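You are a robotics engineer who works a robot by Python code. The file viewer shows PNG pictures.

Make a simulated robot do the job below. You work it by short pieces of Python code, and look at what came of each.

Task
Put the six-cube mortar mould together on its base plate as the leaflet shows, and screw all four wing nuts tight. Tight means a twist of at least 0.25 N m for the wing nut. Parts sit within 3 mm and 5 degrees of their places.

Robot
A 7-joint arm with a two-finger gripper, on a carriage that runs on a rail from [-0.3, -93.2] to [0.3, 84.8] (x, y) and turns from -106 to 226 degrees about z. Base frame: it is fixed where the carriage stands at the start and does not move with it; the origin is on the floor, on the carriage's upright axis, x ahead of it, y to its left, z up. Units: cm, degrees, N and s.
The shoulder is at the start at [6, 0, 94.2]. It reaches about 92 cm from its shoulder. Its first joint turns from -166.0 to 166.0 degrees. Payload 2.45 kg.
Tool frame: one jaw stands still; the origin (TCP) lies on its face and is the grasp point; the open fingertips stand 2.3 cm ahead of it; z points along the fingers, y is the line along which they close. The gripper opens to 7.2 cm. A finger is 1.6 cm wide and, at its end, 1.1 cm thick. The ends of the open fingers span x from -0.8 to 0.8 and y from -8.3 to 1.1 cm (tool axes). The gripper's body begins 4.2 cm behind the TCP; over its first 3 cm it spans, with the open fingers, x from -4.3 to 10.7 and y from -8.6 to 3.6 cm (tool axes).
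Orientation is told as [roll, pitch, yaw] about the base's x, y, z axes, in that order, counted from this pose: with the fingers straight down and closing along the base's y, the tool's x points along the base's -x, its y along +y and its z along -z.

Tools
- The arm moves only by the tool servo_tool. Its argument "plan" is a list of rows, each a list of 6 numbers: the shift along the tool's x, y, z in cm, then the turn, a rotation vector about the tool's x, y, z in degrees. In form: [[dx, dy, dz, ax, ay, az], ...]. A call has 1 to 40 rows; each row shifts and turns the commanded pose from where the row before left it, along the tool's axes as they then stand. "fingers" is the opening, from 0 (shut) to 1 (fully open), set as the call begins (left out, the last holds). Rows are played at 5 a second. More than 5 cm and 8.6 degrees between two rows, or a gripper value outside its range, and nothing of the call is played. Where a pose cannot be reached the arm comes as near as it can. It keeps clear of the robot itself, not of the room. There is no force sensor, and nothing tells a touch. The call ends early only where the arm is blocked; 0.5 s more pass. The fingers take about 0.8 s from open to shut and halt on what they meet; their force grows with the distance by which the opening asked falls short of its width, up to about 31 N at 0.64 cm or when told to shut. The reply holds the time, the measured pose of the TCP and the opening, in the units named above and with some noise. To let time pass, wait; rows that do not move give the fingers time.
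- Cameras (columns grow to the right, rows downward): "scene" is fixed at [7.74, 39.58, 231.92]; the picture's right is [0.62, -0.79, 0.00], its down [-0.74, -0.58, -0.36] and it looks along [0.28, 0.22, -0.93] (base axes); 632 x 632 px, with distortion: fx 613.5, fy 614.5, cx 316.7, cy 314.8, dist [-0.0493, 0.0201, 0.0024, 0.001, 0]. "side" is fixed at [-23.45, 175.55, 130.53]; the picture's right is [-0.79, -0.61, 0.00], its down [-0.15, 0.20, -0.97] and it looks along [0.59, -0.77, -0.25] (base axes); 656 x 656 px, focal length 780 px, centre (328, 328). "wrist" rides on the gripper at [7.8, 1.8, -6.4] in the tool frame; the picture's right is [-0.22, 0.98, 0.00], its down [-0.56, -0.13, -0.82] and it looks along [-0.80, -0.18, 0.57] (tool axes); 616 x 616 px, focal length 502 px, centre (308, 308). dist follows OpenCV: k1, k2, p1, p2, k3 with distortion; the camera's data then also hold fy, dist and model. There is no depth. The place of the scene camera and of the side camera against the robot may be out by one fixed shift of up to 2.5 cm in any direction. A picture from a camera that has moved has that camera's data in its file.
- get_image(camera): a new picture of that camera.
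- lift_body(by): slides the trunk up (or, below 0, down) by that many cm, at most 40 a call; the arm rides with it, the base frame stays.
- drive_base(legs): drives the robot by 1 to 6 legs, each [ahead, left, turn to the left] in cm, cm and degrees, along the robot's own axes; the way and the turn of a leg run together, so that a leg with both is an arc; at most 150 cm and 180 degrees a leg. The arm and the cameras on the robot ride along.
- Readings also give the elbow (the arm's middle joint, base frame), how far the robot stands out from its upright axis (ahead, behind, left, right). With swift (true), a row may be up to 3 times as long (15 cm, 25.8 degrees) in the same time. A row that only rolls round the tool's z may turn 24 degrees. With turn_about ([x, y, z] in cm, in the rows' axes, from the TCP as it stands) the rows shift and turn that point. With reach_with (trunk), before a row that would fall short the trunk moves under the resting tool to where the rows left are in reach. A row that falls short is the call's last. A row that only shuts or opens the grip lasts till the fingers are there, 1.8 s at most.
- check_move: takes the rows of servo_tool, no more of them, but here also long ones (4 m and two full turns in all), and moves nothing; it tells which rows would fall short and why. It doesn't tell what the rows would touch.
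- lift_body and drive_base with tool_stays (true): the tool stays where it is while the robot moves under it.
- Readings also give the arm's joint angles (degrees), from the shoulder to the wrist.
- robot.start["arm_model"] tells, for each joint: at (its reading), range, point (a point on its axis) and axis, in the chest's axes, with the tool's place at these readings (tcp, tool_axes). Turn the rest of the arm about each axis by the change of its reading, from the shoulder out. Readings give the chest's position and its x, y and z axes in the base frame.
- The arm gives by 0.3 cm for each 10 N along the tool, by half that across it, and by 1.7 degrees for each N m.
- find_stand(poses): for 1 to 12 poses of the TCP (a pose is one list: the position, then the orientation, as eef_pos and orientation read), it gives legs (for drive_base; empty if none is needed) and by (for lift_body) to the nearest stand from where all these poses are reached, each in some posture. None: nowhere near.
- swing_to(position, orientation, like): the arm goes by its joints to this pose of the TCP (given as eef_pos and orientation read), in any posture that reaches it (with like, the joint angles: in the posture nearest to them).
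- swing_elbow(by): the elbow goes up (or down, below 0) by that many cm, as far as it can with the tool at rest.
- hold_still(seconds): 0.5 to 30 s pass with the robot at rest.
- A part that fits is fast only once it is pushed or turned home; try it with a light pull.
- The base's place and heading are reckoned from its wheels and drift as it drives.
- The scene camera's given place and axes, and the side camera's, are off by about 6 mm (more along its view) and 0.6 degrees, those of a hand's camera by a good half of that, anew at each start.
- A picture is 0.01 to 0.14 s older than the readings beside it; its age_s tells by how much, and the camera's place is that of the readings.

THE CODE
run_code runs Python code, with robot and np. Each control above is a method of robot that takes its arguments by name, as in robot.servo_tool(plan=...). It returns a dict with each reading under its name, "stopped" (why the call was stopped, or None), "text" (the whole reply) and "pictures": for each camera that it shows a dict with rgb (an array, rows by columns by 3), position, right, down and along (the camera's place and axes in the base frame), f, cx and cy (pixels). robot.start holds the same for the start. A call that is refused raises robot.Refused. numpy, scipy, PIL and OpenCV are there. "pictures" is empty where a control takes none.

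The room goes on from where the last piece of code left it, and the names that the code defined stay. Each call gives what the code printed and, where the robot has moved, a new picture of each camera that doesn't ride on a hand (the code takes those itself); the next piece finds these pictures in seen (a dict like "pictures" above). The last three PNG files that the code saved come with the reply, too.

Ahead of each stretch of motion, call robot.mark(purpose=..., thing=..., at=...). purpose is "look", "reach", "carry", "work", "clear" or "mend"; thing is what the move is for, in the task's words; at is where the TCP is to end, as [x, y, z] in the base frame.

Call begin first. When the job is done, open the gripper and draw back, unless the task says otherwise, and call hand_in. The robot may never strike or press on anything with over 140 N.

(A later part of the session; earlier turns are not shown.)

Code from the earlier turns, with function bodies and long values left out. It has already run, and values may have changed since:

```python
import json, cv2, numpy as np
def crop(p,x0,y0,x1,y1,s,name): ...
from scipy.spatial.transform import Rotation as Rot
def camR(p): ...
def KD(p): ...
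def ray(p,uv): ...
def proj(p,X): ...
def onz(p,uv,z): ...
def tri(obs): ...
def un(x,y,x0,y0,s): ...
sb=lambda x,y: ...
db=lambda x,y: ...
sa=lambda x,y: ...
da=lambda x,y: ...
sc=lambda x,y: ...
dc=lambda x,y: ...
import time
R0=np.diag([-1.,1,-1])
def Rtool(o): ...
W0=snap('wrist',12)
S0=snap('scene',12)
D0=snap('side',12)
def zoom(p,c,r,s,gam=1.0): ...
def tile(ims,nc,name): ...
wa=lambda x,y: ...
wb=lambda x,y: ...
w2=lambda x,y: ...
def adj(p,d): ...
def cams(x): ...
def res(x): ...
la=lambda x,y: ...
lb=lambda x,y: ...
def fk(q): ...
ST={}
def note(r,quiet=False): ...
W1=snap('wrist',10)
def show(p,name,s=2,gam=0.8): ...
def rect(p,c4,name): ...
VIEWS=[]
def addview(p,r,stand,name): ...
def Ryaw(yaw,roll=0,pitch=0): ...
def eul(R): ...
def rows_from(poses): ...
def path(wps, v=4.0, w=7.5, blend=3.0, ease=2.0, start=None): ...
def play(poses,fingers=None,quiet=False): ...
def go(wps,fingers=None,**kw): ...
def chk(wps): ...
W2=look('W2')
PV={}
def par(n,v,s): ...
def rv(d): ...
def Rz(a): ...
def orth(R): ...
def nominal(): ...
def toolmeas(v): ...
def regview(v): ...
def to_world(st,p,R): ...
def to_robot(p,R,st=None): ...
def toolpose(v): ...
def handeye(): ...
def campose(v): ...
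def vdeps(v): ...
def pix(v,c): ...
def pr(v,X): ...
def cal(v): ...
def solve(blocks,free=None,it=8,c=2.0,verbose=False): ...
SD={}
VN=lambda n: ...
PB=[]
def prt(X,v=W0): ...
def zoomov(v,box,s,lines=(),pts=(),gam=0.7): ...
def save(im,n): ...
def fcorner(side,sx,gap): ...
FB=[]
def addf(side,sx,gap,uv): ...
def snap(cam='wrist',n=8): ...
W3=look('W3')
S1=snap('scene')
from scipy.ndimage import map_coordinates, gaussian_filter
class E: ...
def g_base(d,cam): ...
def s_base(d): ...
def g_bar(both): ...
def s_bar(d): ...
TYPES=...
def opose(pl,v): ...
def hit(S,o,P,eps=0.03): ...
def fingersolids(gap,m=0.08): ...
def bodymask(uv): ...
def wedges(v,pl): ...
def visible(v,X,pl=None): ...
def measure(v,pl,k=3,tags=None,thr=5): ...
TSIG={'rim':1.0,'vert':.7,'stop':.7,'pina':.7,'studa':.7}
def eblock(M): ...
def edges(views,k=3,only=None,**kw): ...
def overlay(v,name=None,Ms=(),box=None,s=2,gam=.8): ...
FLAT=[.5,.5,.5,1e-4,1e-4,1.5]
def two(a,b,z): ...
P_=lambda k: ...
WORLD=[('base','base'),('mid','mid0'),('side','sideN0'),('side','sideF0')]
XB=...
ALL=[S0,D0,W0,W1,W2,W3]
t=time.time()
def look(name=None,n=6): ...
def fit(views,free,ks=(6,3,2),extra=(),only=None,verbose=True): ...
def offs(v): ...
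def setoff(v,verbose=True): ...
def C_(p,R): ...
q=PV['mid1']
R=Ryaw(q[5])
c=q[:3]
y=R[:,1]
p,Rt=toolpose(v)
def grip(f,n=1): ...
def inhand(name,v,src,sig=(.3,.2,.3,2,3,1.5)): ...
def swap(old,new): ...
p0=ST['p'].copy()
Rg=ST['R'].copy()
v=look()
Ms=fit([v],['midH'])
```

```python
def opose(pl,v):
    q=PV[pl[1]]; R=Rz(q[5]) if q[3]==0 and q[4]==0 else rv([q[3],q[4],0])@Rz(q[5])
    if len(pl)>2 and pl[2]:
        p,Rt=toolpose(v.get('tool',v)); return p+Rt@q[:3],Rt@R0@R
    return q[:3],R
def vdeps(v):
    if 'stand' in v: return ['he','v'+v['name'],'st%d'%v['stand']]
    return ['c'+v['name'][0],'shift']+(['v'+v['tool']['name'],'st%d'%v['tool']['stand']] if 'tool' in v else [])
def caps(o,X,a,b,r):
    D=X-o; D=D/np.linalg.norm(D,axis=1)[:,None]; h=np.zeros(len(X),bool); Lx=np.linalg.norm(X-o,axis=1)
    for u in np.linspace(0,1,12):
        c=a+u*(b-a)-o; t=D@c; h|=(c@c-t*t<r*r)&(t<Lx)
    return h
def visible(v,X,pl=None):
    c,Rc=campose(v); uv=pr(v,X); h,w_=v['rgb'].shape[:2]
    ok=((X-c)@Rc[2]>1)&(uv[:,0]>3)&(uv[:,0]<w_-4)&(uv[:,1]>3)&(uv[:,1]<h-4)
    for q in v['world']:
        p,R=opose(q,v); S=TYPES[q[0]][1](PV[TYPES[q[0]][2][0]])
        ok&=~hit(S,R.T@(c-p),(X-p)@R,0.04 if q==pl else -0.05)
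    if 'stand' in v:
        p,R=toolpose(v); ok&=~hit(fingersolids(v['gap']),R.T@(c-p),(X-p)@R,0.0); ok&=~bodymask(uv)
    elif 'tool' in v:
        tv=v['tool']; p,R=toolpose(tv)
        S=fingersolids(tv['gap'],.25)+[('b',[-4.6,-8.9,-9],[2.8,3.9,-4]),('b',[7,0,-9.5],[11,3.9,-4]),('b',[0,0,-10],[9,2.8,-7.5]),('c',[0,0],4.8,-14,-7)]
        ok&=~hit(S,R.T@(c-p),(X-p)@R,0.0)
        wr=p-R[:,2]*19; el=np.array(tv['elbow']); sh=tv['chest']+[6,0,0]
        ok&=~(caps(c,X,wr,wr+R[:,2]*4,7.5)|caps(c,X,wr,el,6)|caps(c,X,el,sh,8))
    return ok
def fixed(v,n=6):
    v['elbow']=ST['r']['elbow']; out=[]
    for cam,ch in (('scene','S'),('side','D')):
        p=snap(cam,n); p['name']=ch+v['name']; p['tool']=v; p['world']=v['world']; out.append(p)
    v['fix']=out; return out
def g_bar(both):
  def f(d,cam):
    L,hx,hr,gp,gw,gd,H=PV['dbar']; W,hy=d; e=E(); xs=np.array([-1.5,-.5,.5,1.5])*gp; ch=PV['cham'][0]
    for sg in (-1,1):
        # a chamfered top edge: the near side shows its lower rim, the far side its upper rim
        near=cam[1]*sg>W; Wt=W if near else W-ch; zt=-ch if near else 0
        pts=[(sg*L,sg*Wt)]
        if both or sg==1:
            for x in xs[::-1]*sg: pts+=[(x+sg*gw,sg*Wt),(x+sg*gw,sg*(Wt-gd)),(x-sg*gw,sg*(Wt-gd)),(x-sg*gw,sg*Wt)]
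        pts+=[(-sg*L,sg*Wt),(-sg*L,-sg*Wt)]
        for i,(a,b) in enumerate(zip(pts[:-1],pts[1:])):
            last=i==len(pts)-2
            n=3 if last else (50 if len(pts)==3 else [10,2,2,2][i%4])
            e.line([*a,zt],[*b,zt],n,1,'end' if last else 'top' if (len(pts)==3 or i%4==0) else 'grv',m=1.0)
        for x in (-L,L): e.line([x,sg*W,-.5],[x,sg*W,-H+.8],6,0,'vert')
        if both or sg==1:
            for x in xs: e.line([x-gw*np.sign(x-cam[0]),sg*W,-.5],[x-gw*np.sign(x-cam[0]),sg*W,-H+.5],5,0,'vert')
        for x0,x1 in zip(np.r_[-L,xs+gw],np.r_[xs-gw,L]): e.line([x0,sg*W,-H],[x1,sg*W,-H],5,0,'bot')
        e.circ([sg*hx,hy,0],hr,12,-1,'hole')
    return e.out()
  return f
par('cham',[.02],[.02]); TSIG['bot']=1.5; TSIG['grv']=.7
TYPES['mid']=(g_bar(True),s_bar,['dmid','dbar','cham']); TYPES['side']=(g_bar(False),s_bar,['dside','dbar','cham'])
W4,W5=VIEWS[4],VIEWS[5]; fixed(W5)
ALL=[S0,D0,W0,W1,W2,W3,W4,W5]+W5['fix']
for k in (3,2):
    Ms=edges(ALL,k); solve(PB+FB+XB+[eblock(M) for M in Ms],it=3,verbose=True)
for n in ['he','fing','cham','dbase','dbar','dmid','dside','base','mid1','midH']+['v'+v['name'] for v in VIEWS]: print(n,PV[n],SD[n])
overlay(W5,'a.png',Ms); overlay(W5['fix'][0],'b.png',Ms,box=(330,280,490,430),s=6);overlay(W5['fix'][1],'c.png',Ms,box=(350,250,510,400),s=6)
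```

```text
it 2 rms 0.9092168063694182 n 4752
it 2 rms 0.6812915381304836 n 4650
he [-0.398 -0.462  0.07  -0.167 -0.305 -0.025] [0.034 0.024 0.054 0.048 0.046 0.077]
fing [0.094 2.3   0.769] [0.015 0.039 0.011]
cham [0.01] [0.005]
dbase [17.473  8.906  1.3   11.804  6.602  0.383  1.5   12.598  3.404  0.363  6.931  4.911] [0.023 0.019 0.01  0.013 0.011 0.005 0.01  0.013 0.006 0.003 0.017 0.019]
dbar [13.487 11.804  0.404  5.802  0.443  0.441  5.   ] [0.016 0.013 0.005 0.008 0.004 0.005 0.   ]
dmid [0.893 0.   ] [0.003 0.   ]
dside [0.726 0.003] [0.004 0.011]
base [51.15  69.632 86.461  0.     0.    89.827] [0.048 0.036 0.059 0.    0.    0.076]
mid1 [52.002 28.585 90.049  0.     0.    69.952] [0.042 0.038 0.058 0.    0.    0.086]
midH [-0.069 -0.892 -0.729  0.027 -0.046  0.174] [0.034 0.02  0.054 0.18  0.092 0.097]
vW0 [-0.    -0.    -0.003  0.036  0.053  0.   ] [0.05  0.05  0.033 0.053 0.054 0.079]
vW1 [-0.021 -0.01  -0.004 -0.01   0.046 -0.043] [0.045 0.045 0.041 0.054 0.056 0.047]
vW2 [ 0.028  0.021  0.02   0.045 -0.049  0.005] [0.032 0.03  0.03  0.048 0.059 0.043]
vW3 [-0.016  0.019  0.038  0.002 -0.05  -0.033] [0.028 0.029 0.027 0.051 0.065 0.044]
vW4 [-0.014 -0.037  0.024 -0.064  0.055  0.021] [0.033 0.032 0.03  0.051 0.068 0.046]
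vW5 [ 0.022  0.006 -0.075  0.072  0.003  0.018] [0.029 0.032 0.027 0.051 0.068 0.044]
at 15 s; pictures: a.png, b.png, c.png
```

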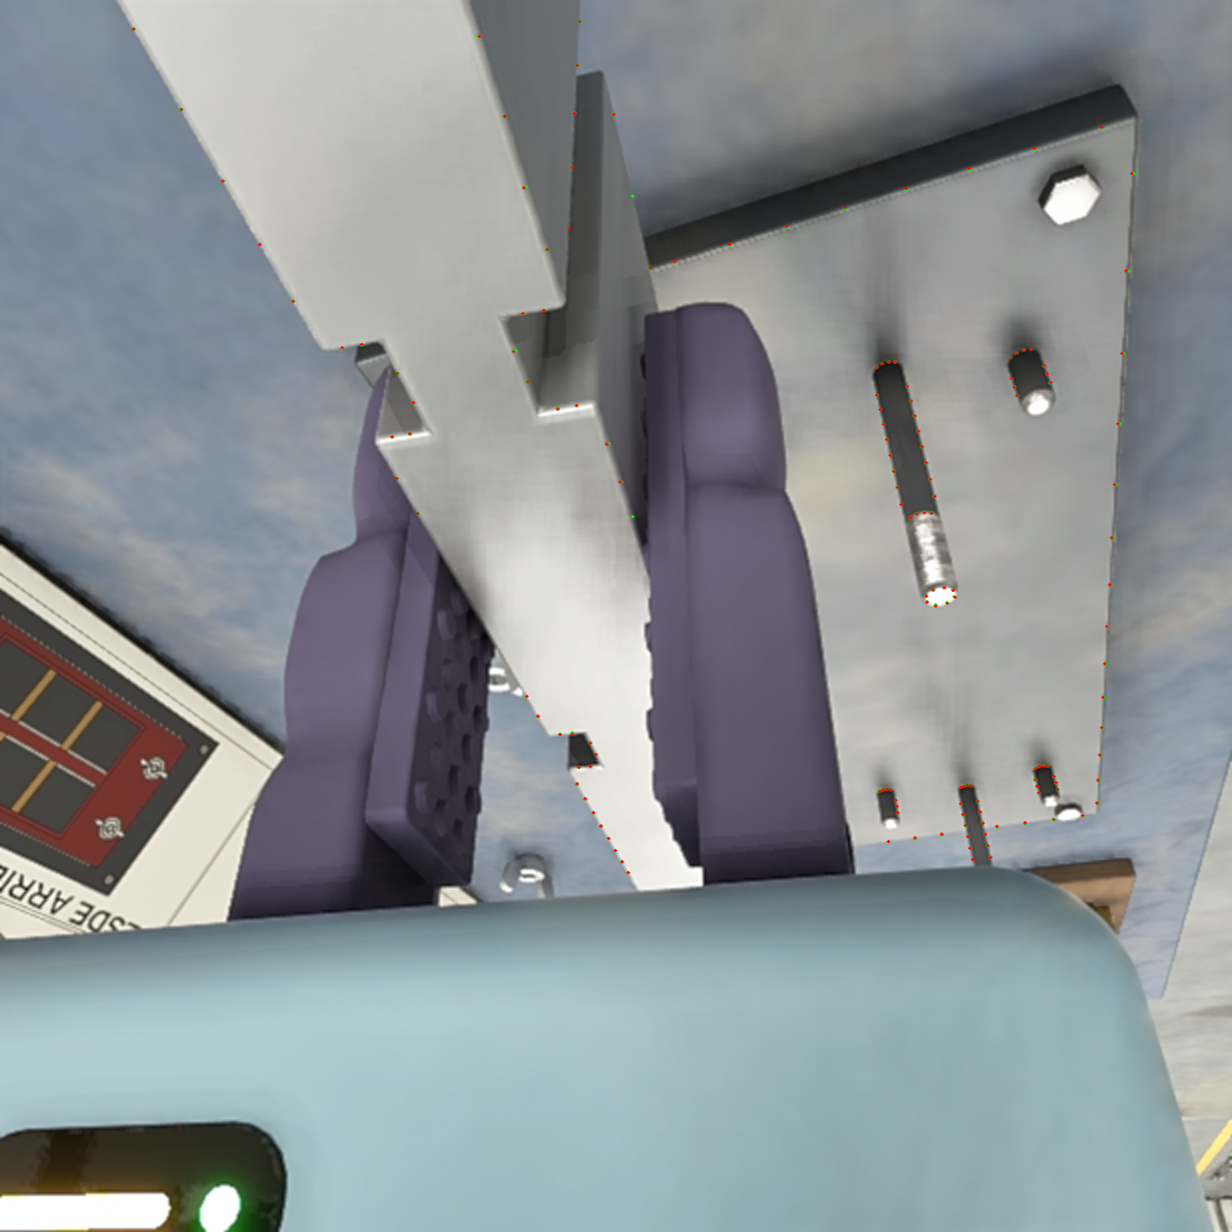

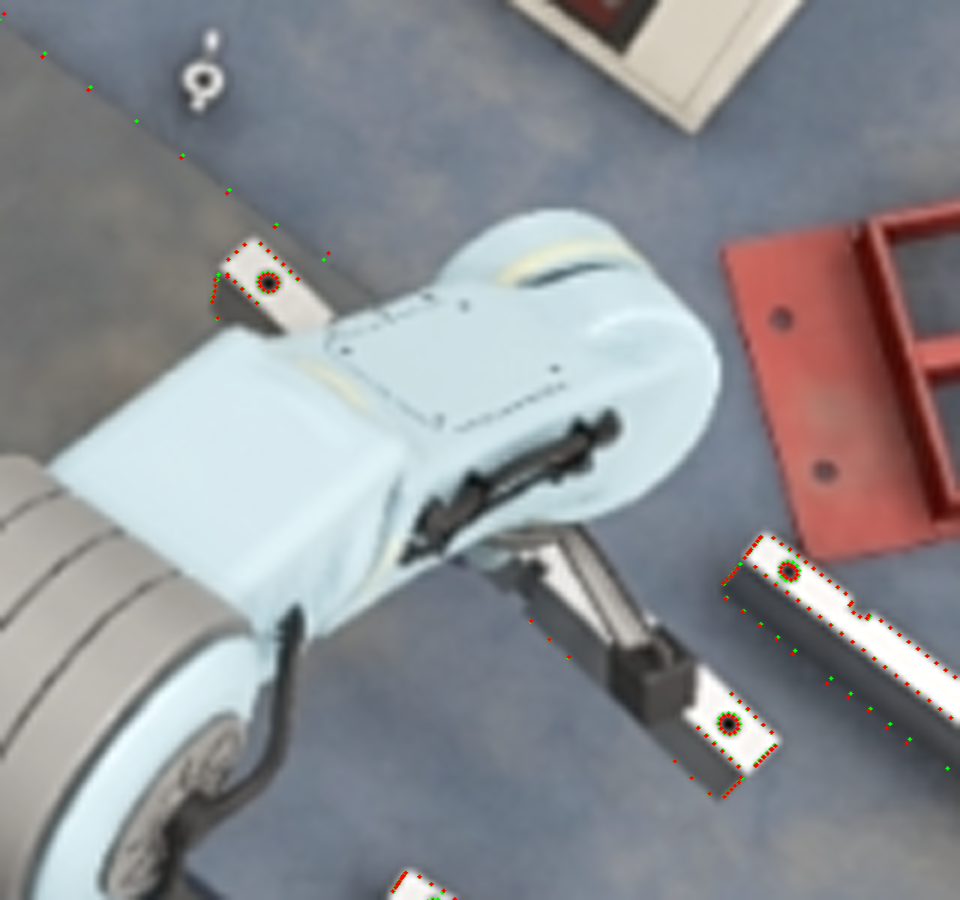

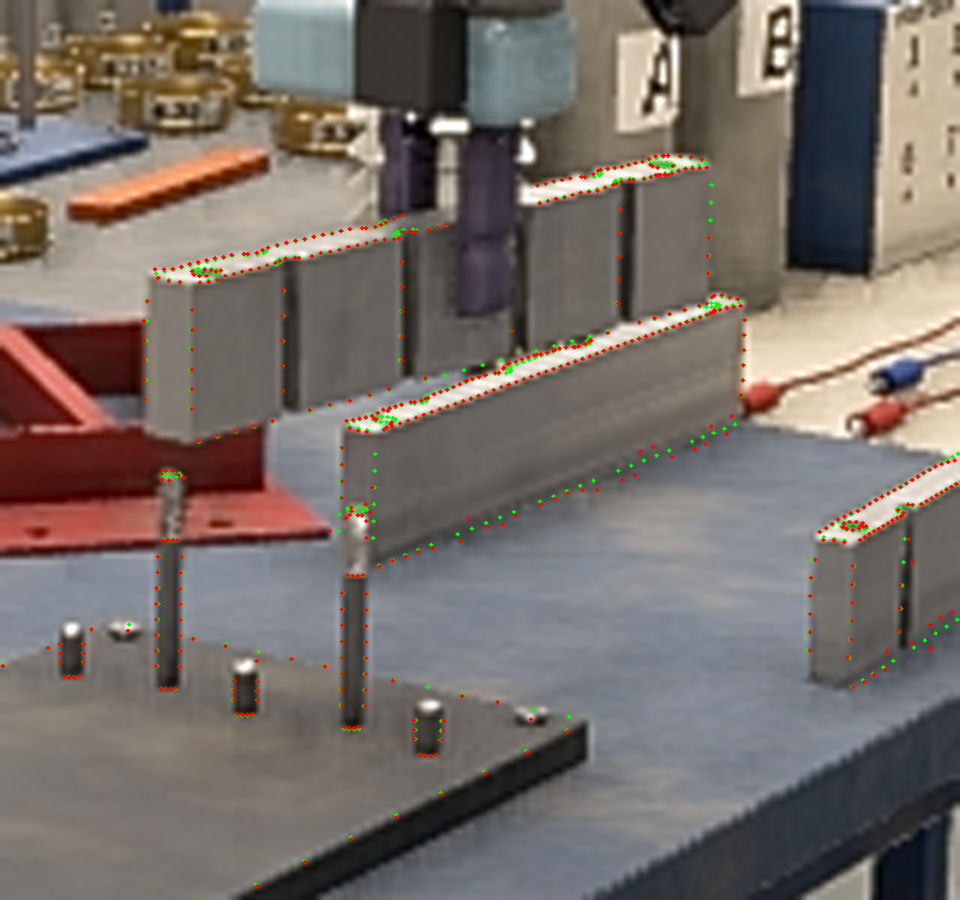

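```python
def toolfor(h,c,Ro,level=True):
    q=PV[h]; Rl=R0@rv([q[3],q[4],0])@Rz(q[5]); Rt=Ro@Rl.T
    return np.array(c,float)-Rt@q[:3],Rt
def bpt(x,y,z):
    B=PV['base']; return B[:3]+Rz(B[5])@[x,y,z]
def inbase(pl,v,pts):
    c,R=opose(pl,v); B=PV['base']; return (np.array(pts,float)@R.T+c-B[:3])@Rz(B[5])
setoff(W5); Rb=Rz(PV['base'][5])
go([C_(*toolfor('midH',bpt(-1.0,0,5+8.2),Rb)),C_(*toolfor('midH',bpt(0,0,5+5),Rb)),C_(*toolfor('midH',bpt(0,0,5+2.1),Rb))],v=3.5,blend=2)
v=look(); fixed(v); Ms=fit([W5]+v['fix']+[v],['midH'],ks=(4,2)); setoff(v)
print(inbase(('mid','midH',True),v,[[11.8,0,-5],[-11.8,0,-5]]))
overlay(v,'a.png',Ms); overlay(v['fix'][0],'b.png',Ms,box=(250,250,410,400),s=6);overlay(v['fix'][1],'c.png',Ms,box=(260,290,440,430),s=6)
```

```text
actual - commanded [-0.107 -0.14   0.047] [-0.136  0.177  0.197]
t 17.7 pos [50.48, 69.62, 92.64] ori [-0.1, -0.3, 89.4] gap 1.77 err [ 0.11 -0.09 -0.15] [ 0.21  0.1  -0.06] q [-44.0, 39.1, -19.9, 104.3, 7.9, 46.2, -89.1] chest z 104.22
it 4 rms 0.738786074025422 n 1561
midH [-0.054 -0.886 -0.743  0.029  0.024  0.106] [0.009 0.004 0.009 0.119 0.071 0.045]
vW5 [ 0.026 -0.    -0.048  0.03   0.006  0.025] [0.016 0.027 0.031 0.049 0.069 0.028]
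vW6 [-0.044 -0.037  0.017 -0.002  0.003 -0.01 ] [0.012 0.019 0.012 0.053 0.063 0.05 ]
{'base': (57, 57, 0.36), 'midH': (51, 51, 0.31)}
actual - commanded [ 0.066 -0.164 -0.111] [ 0.192  0.049 -0.046]
[[ 11.776  -0.241   2.012]
 [-11.824  -0.113   1.905]]
at 18 s; pictures: scene, side, a.png, b.png, c.png
```

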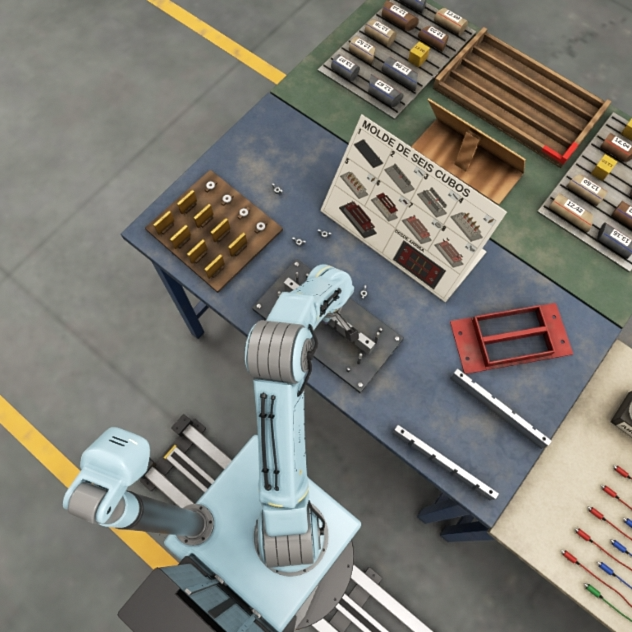

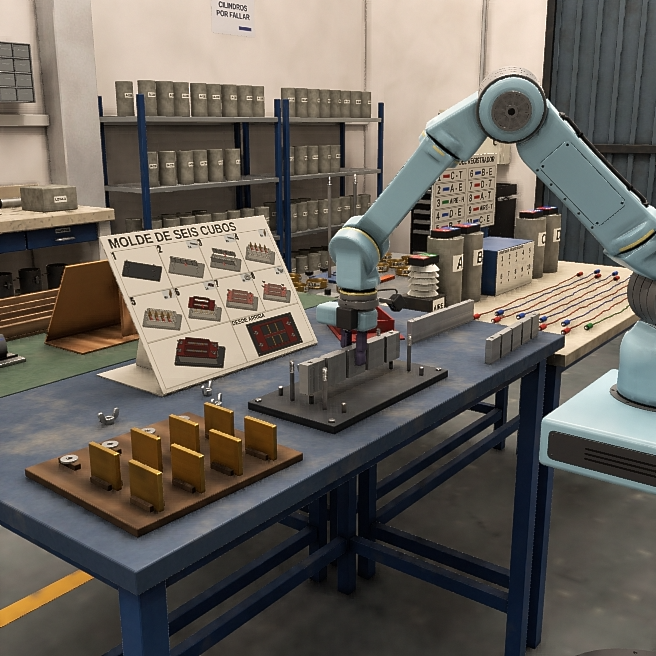

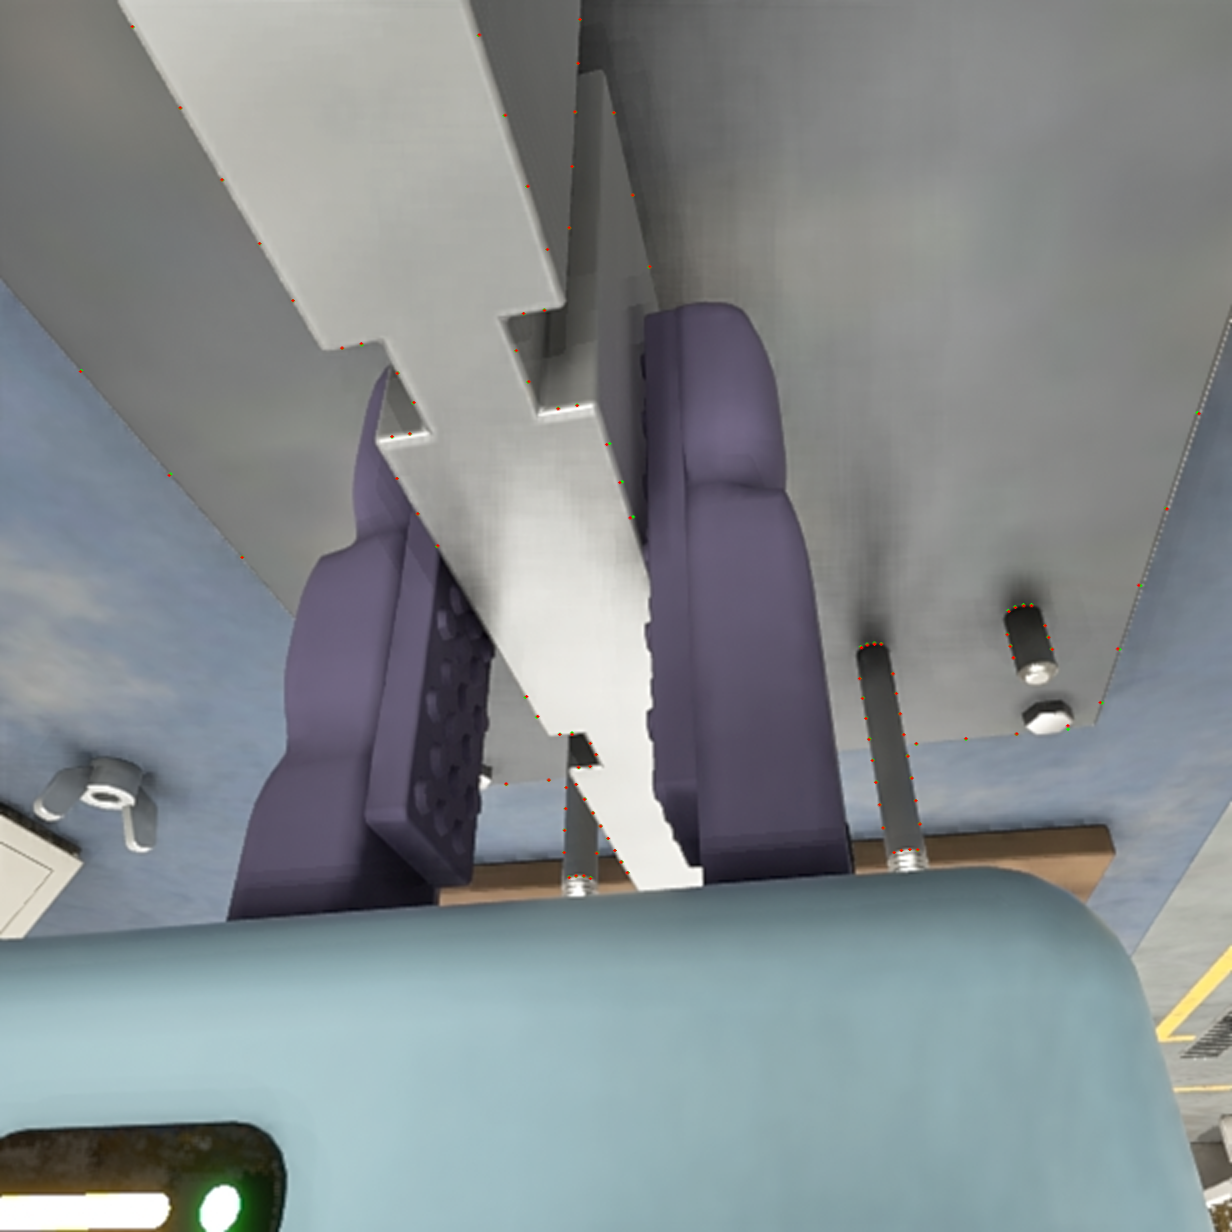

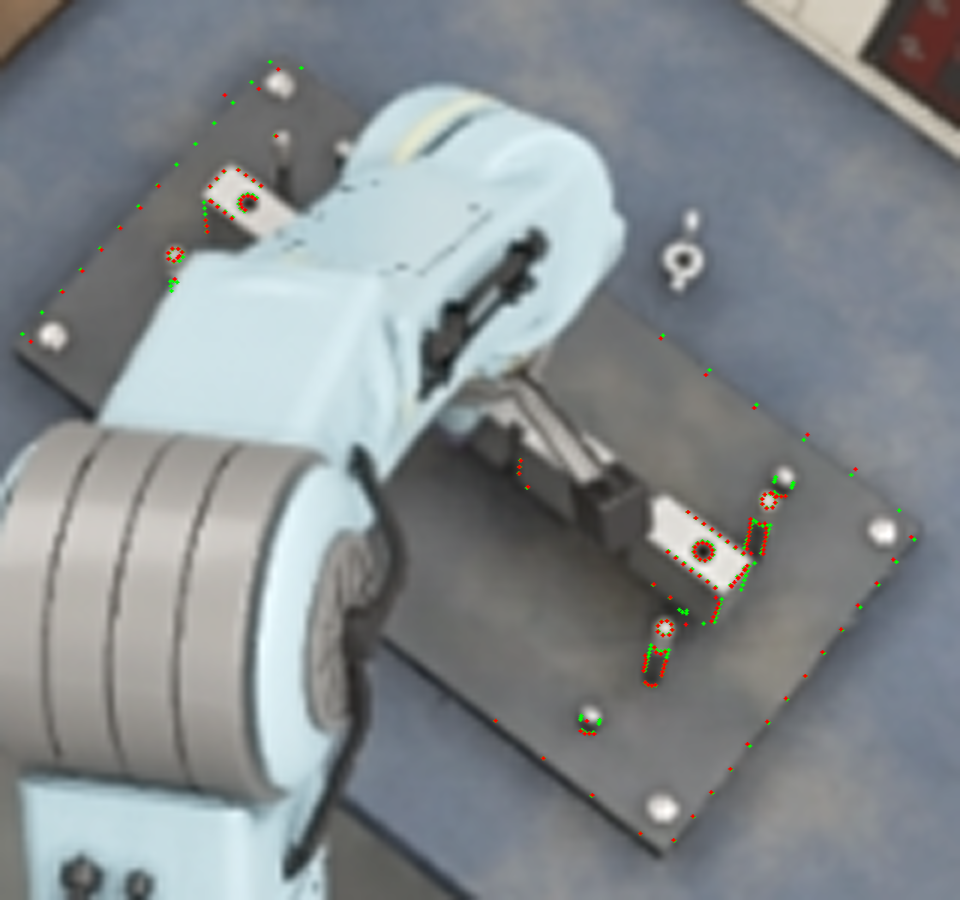

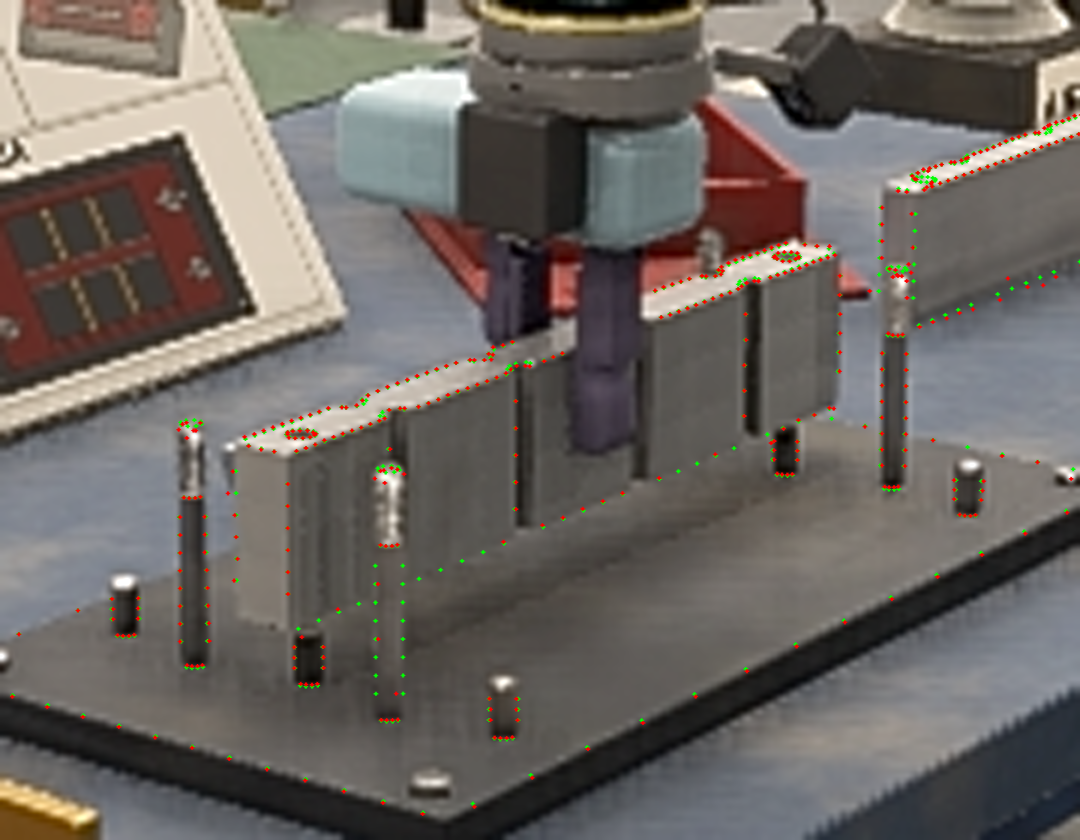

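```python
go([C_(*toolfor('midH',bpt(0,0,5+1.65),Rb))],v=1,ease=1)
v=look(); fixed(v); Ms=fit(v['fix']+[v],[],ks=(3,2)); setoff(v)
e=inbase(('mid','midH',True),v,[[11.8,0,-5],[-11.8,0,-5]]); print(e)
if np.abs(e[:,:2]-[[11.8,0],[-11.8,0]]).max()<0.09:
    go([C_(*toolfor('midH',bpt(0,0,5+1.3),Rb)),C_(*toolfor('midH',bpt(0,0,5+.6),Rb))],v=.4,ease=1,blend=0)
    v=look(); fixed(v); Ms=fit(v['fix']+[v],['midH'],ks=(5,2)); print(offs(v)[0]); print(inbase(('mid','midH',True),v,[[11.8,0,-5],[-11.8,0,-5]]))
overlay(v['fix'][1],'c.png',Ms,box=(260,290,440,430),s=6)
```

```text
t 18.3 pos [50.29, 69.48, 92.33] ori [-0.1, 0.1, 89.9] gap 1.77 err [ 0.09 -0.27 -0.15] [ 0.07 -0.02  0.13] q [-44.3, 39.3, -19.9, 104.6, 7.6, 45.8, -89.0] chest z 104.22
snap: scene changed between frames [0.032 0.    0.    0.01  0.293 0.   ]
it 2 rms 0.7563599021189478 n 1377
vW7 [-0.102  0.081  0.049 -0.     0.006  0.028] [0.012 0.018 0.011 0.049 0.066 0.049]
{'base': (41, 43, 0.54), 'midH': (51, 51, 0.39)}
actual - commanded [ 0.012 -0.195 -0.096] [ 0.067 -0.019  0.128]
[[ 11.763   0.084   1.641]
 [-11.837   0.013   1.692]]
t 19.4 pos [50.36, 69.54, 91.36] ori [-0.3, 0.1, 89.8] gap 1.77 err [ 0.11 -0.24 -0.05] [-0.06 -0.29  0.21] q [-43.9, 40.3, -19.3, 104.9, 8.6, 44.2, -88.8] chest z 104.22
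it 4 rms 0.7797171818350999 n 1374
midH [-0.052 -0.882 -0.749 -0.007 -0.009  0.086] [0.012 0.006 0.011 0.161 0.084 0.057]
vW8 [-0.086  0.092  0.001 -0.001  0.022  0.044] [0.012 0.019 0.014 0.058 0.068 0.05 ]
{'base': (41, 41, 0.45), 'midH': (51, 51, 0.35)}
[-0.025 -0.196 -0.082]
[[ 11.791   0.041   0.6  ]
 [-11.809   0.003   0.644]]
at 19 s; pictures: scene, side, c.png
```

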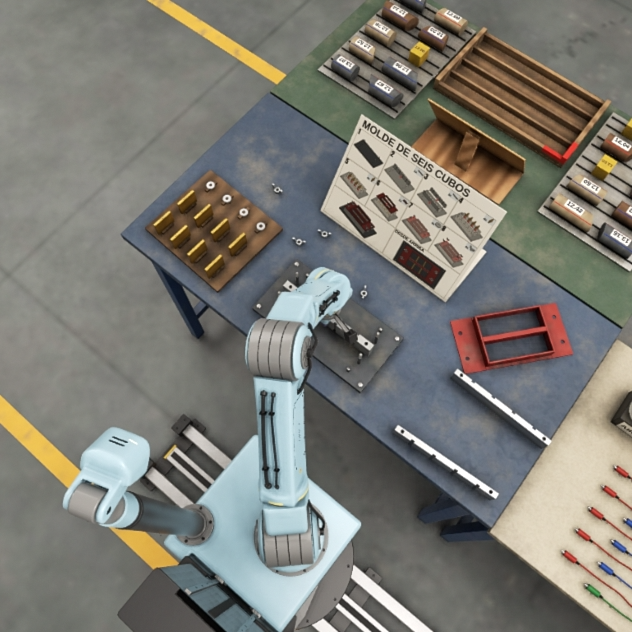

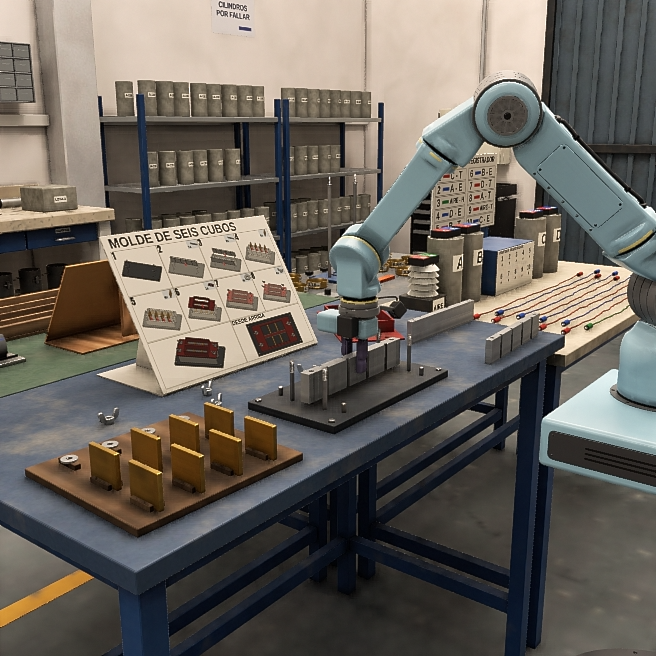

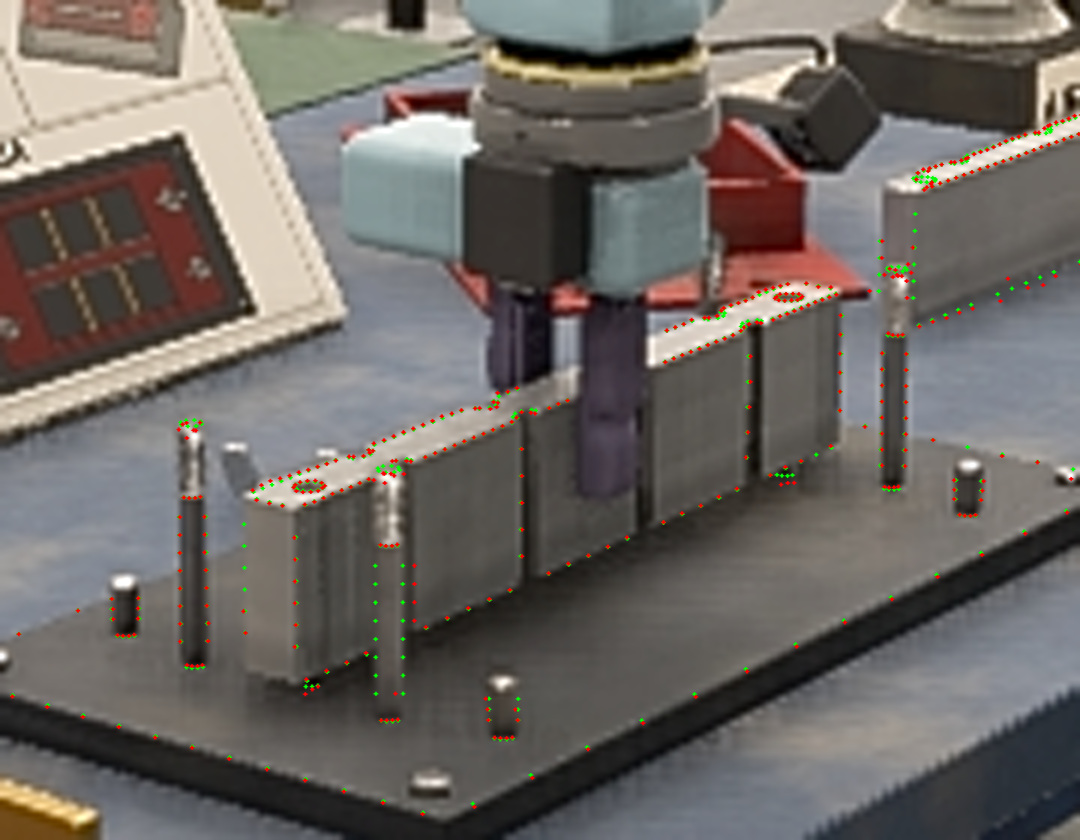

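```python
go([C_(*toolfor('midH',bpt(0,0,5-.3),Rb))],v=.5,ease=1)
v=look(); fixed(v); Ms=fit(v['fix']+[v],['midH'],ks=(8,4,2)); print(offs(v)[0]); print(inbase(('mid','midH',True),v,[[11.8,0,-5],[-11.8,0,-5]]))
overlay(v['fix'][1],'c.png',Ms,box=(260,290,440,430),s=6)
```

```text
t 20.3 pos [50.2, 69.57, 90.7] ori [0.1, 0.0, 89.7] gap 1.77 err [-0.06 -0.21  0.19] [0.08 0.07 0.09] q [-43.5, 41.1, -18.9, 104.7, 8.8, 43.6, -88.8] chest z 104.24
snap: scene changed between frames [0.014 0.    0.    0.    0.256 0.   ]
it 4 rms 0.7927747845023093 n 1335
midH [-0.047 -0.884 -0.745  0.001 -0.097  0.059] [0.012 0.006 0.012 0.177 0.085 0.057]
vW9 [-0.002  0.063  0.013 -0.052 -0.036  0.039] [0.012 0.019 0.014 0.059 0.068 0.051]
{'base': (38, 39, 0.54), 'midH': (48, 48, 0.41)}
[-0.006 -0.168  0.218]
[[ 11.822   0.027   0.003]
 [-11.778   0.01    0.018]]
at 20 s; pictures: scene, side, c.png
```

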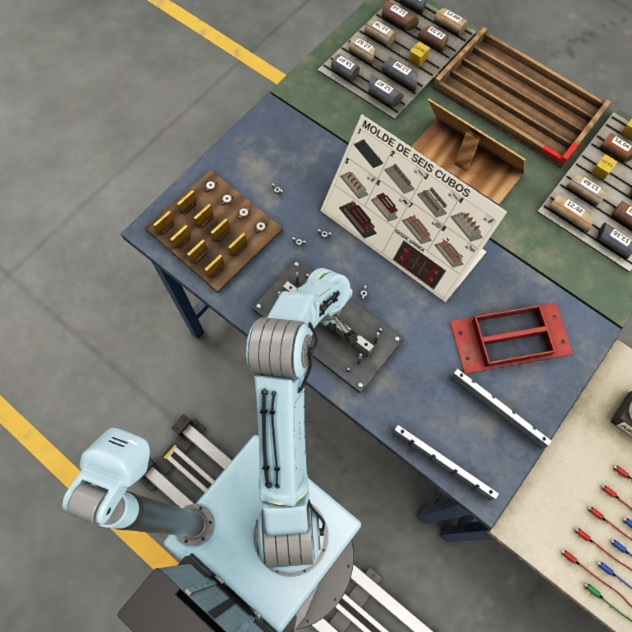

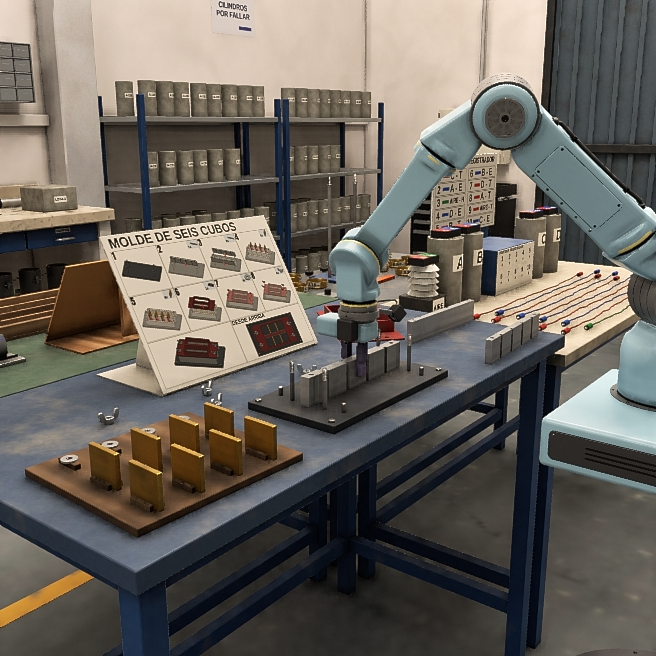

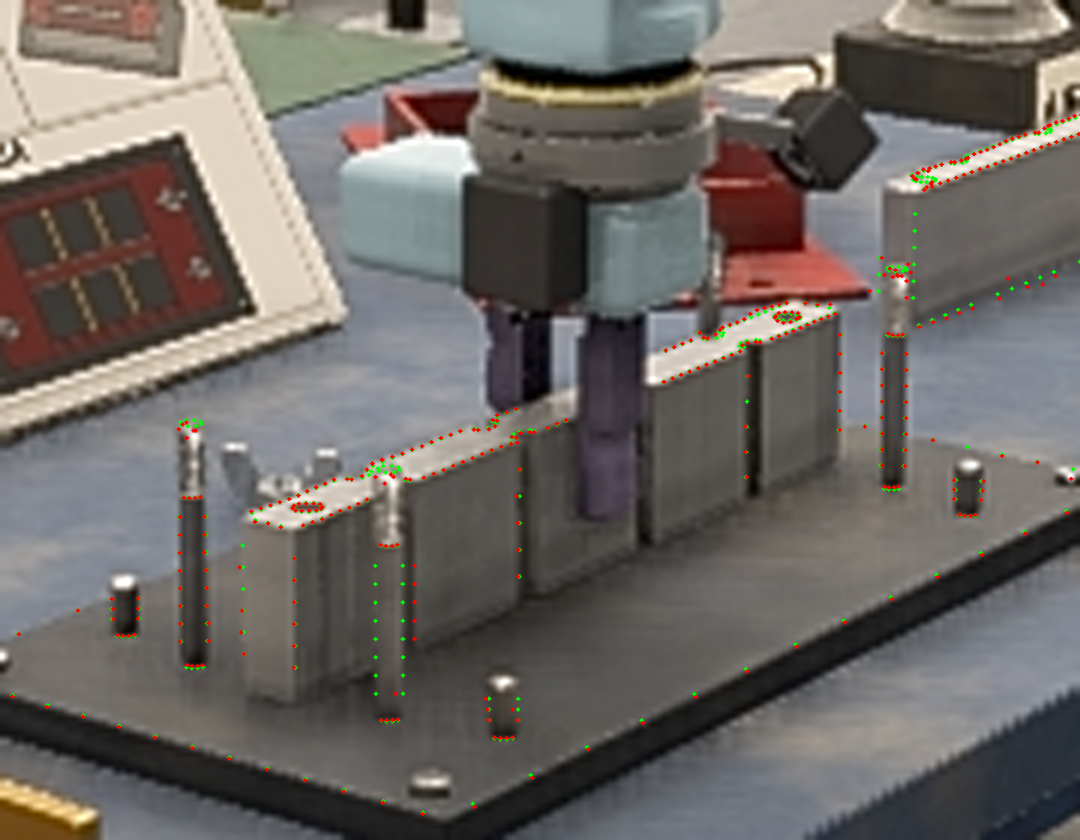

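```python
def snap(cam='wrist',n=6):
    for tr in range(3):
        rs=[robot.get_image(camera=cam)['pictures'][cam] for i in range(n)]
        A=np.array([r['rgb'] for r in rs],np.float32); med=np.median(A[1:],0)
        d=[(cv2.blur(np.abs(a-med).mean(2),(7,7))>18).mean() for a in A]
        keep=[i for i in range(n) if d[i]<2e-4]
        if len(keep)<n: ST['odd']=[rs[i] for i in range(n) if i not in keep]
        if len(keep)>=n-2 and (n-1 in keep or n-2 in keep): break
        print('snap: scene changed between frames',cam,np.round(d,4))
    keep=keep or [n-1]
    p=dict(rs[keep[-1]]); f=A[keep].mean(0)
    p['f32']=f.astype(np.float32); p['rgb']=np.clip(f+.5,0,255).astype(np.uint8)
    return p
def worldpose(name,pl,v,sig=(.05,.05,.02,1e-4,1e-4,.2)):
    c,R=opose(pl,v); par(name,[*c,0,0,np.degrees(np.arctan2(R[1,0],R[0,0]))],sig)
par('midP',[*bpt(0,0,5),0,0,PV['base'][5]],[.03,.03,.01,1e-4,1e-4,.1]); swap('midH',('mid','midP'))
def release(f,back=.25,up=.25):
    R=ST['R']; p=ST['p']+[0,0,up]
    return play([(p,R),(p,R),(p+back*R[:,1],R)],fingers=f,quiet=True)
def rel_path(back=.25,up=.25):
    R=ST['R']; p=ST['p']+[0,0,up]
    return [(p,R),(p,R),(p+back*R[:,1],R)]
robot.mark(purpose='clear',thing='middle bar',at=[50.0,69.6,98])
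pre=rel_path(); p1=pre[-1][0]
play(pre,fingers=0.42)
q=PV['sideN0']; R=Ryaw(q[5]); c=q[:3]; y=R[:,1]
robot.mark(purpose='reach',thing='side bar',at=list(map(float,c+.7*y+[0,0,-.75])))
go([(p1+[0,0,8],ST['R']),C_(c+1.2*y+[2,6,9],R),C_(c+1.2*y+[0,0,4.0],R)],blend=3)
v=look(); fixed(v); Ms=fit(v['fix']+[v],['sideN0'],ks=(8,4,2)); setoff(v); overlay(v,'a.png',Ms)
```

```text
t 21.3 pos [50.08, 69.64, 90.52] ori [0.0, 0.0, 89.7] gap 2.94 err [ 0.07 -0.14 -0.24] [ 0.08 -0.03  0.09] q [-43.7, 40.9, -18.8, 105.1, 8.9, 43.3, -88.5] chest z 104.12
t 24.9 pos [39.51, 26.81, 93.95] ori [0.1, -0.1, 93.5] gap 2.94 err [ 0.01 -0.21 -0.2 ] [ 0.16  0.09 -0.  ] q [10.3, 25.4, -20.9, 130.0, 11.2, 31.9, -148.7] chest z 104.16
it 3 rms 0.7368317394995234 n 1329
sideN0 [40.692 26.919 90.061  0.     0.    93.507] [0.028 0.043 0.021 0.    0.    0.083]
vW10 [-0.031 -0.     0.04   0.025  0.026  0.016] [0.027 0.046 0.035 0.064 0.077 0.07 ]
{'base': (12, 12, 0.85), 'sideN0': (31, 46, 0.12)}
actual - commanded [-0.098 -0.187 -0.111] [ 0.158  0.103 -0.015]
at 25 s; pictures: scene, side, a.png
```

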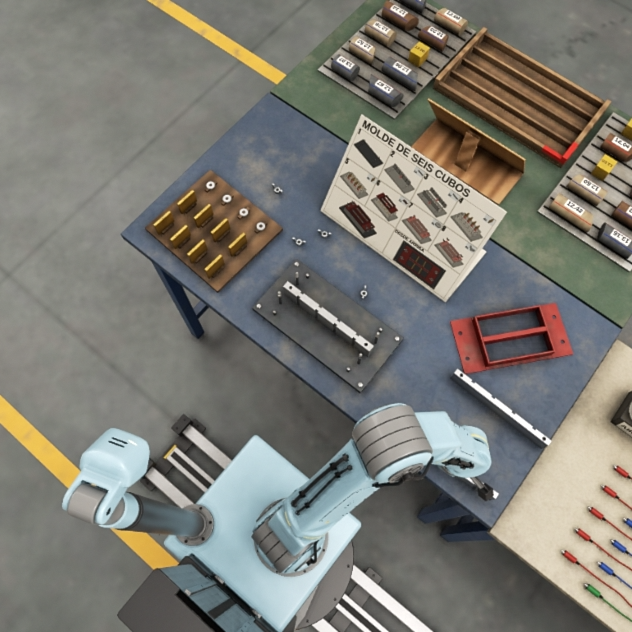

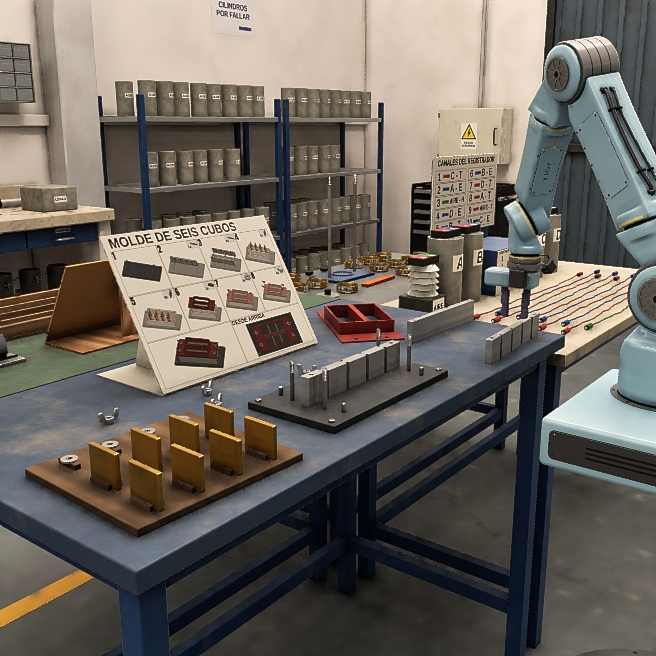

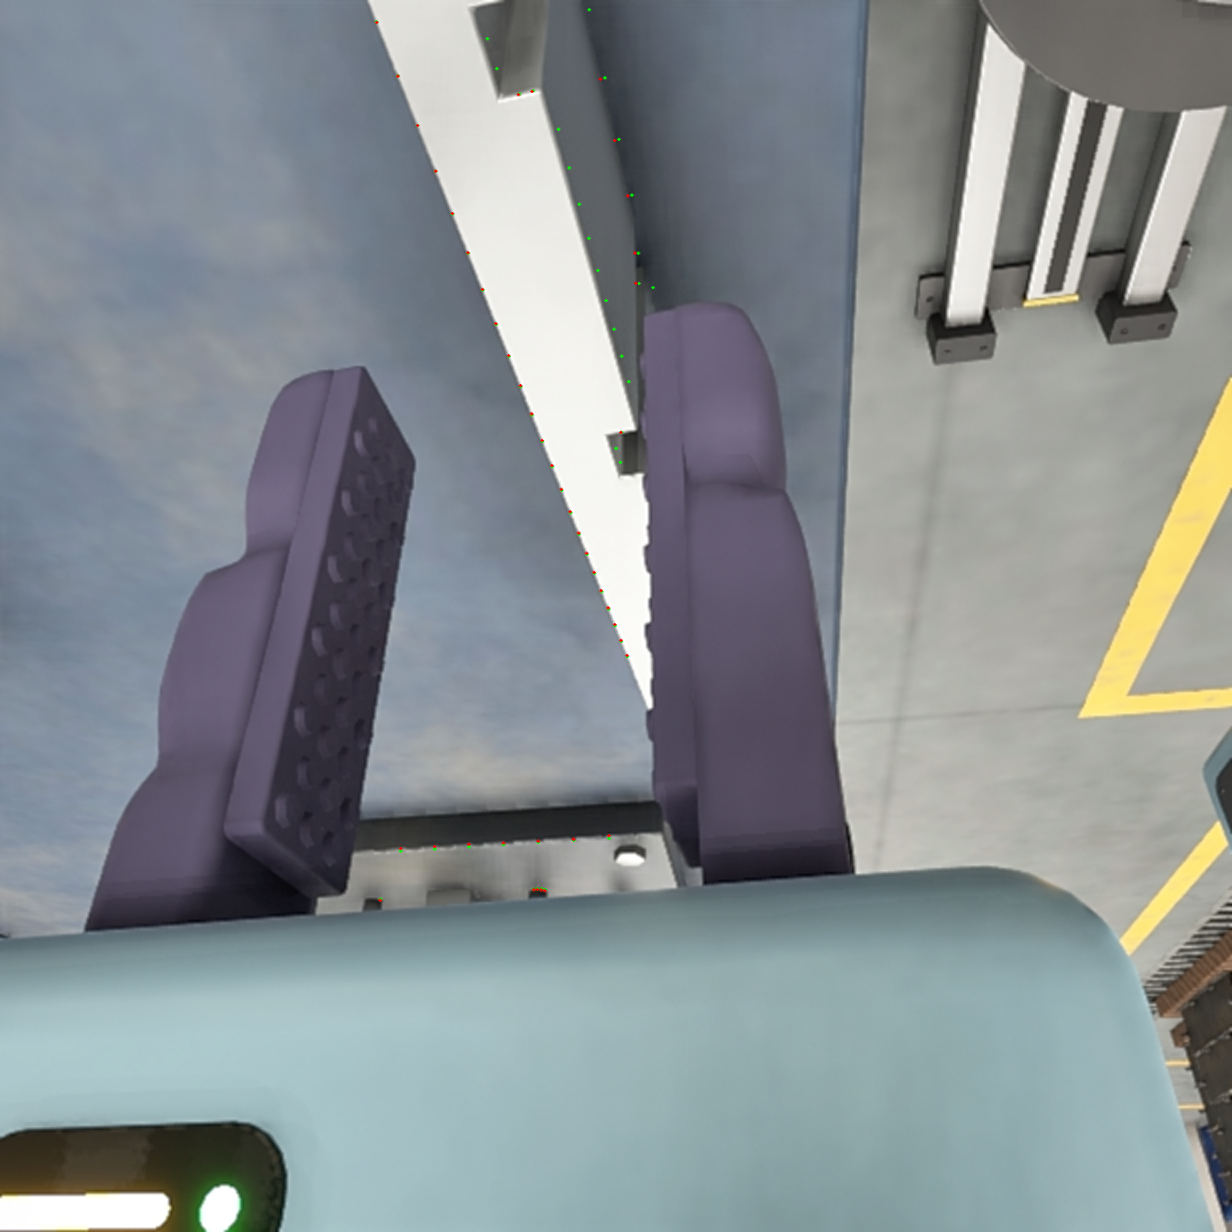

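```python
par('dside',[.697,0],[.005,1e-4])
Ms=fit(v['fix']+[v],['sideN0'],ks=(4,2)); setoff(v)
def pickbar(src,h,thing):
    q=PV[src]; R=Ryaw(q[5]%180); c=q[:3]; y=R[:,1]
    go([C_(c+1.05*y+[0,0,0.2],R),C_(c+.74*y+[0,0,-.75],R)],v=3,blend=0.8)
    v=look(); fit([v],[],ks=(4,2)); setoff(v)
    inhand(h,v,('side',src),sig=(.15,.1,.15,1,1,1)); print('in hand',PV[h])
    if abs(PV[h][0])>.3 or not -.9<PV[h][1]<-.6: raise Exception('off')
    grip(0); swap(src,('side',h,True))
pickbar('sideN0','sNH','side bar')
robot.mark(purpose='carry',thing='side bar',at=[57.05,69.6,90.7])
p0=ST['p'].copy(); Rg=ST['R'].copy()
go([(p0+[0,0,7],Rg),C_([50,46,99.5],Ryaw(91))],v=3.5,blend=3)
va=look(); fixed(va); Ms=fit(va['fix']+[va],['sNH'],ks=(6,3,2)); setoff(va); overlay(va,'a.png',Ms)
```

```text
it 3 rms 0.7562743471144898 n 1343
sideN0 [40.708 26.918 90.043  0.     0.    93.537] [0.028 0.042 0.02  0.    0.    0.082]
vW10 [-0.068 -0.032  0.074 -0.005 -0.007 -0.001] [0.027 0.044 0.03  0.062 0.075 0.07 ]
{'base': (12, 12, 0.93), 'sideN0': (46, 47, 0.64)}
actual - commanded [-0.134 -0.219 -0.078] [ 0.127  0.07  -0.032]
t 26.2 pos [40.09, 26.93, 89.13] ori [0.1, 0.3, 93.7] gap 2.94 err [-0.01 -0.16 -0.24] [-0.18  0.15  0.13] q [13.6, 32.2, -16.2, 130.5, 19.3, 23.0, -151.0] chest z 104.12
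it 4 rms 0.9355308154795458 n 42
vW11 [-0.075  0.07  -0.004  0.017  0.008 -0.02 ] [0.007 0.017 0.016 0.073 0.073 0.047]
{'sideN0': (42, 42, 0.3)}
actual - commanded [-0.115 -0.18  -0.209] [-0.195  0.052  0.037]
in hand [ 0.043 -0.719 -0.881 -0.002 -0.323 -0.069]
t 26.9 pos [40.12, 26.93, 89.16] ori [0.1, 0.3, 93.7] gap 1.36 err [ 0.02 -0.16 -0.21] [-0.18  0.15  0.13] q [13.5, 32.1, -16.3, 130.5, 19.2, 23.2, -151.0] chest z 104.12
t 29.6 pos [50.17, 46.04, 99.67] ori [0.2, 0.0, 91.3] gap 1.36 err [ 0.05 -0.14 -0.04] [-0.2   0.25  0.34] q [-21.9, 25.7, -24.7, 115.3, 2.8, 49.4, -117.2] chest z 104.28
it 4 rms 0.7477722640139501 n 1287
sNH [ 0.023 -0.721 -0.78   0.358 -0.503  0.081] [0.016 0.008 0.017 0.185 0.095 0.065]
vW12 [-0.03  -0.022  0.116  0.02  -0.022  0.037] [0.015 0.021 0.019 0.046 0.063 0.035]
{'base': (70, 71, 0.45), 'sNH': (35, 36, 0.58)}
actual - commanded [-0.022 -0.145  0.054] [-0.147  0.186  0.381]
at 30 s; pictures: scene, side, a.png
```

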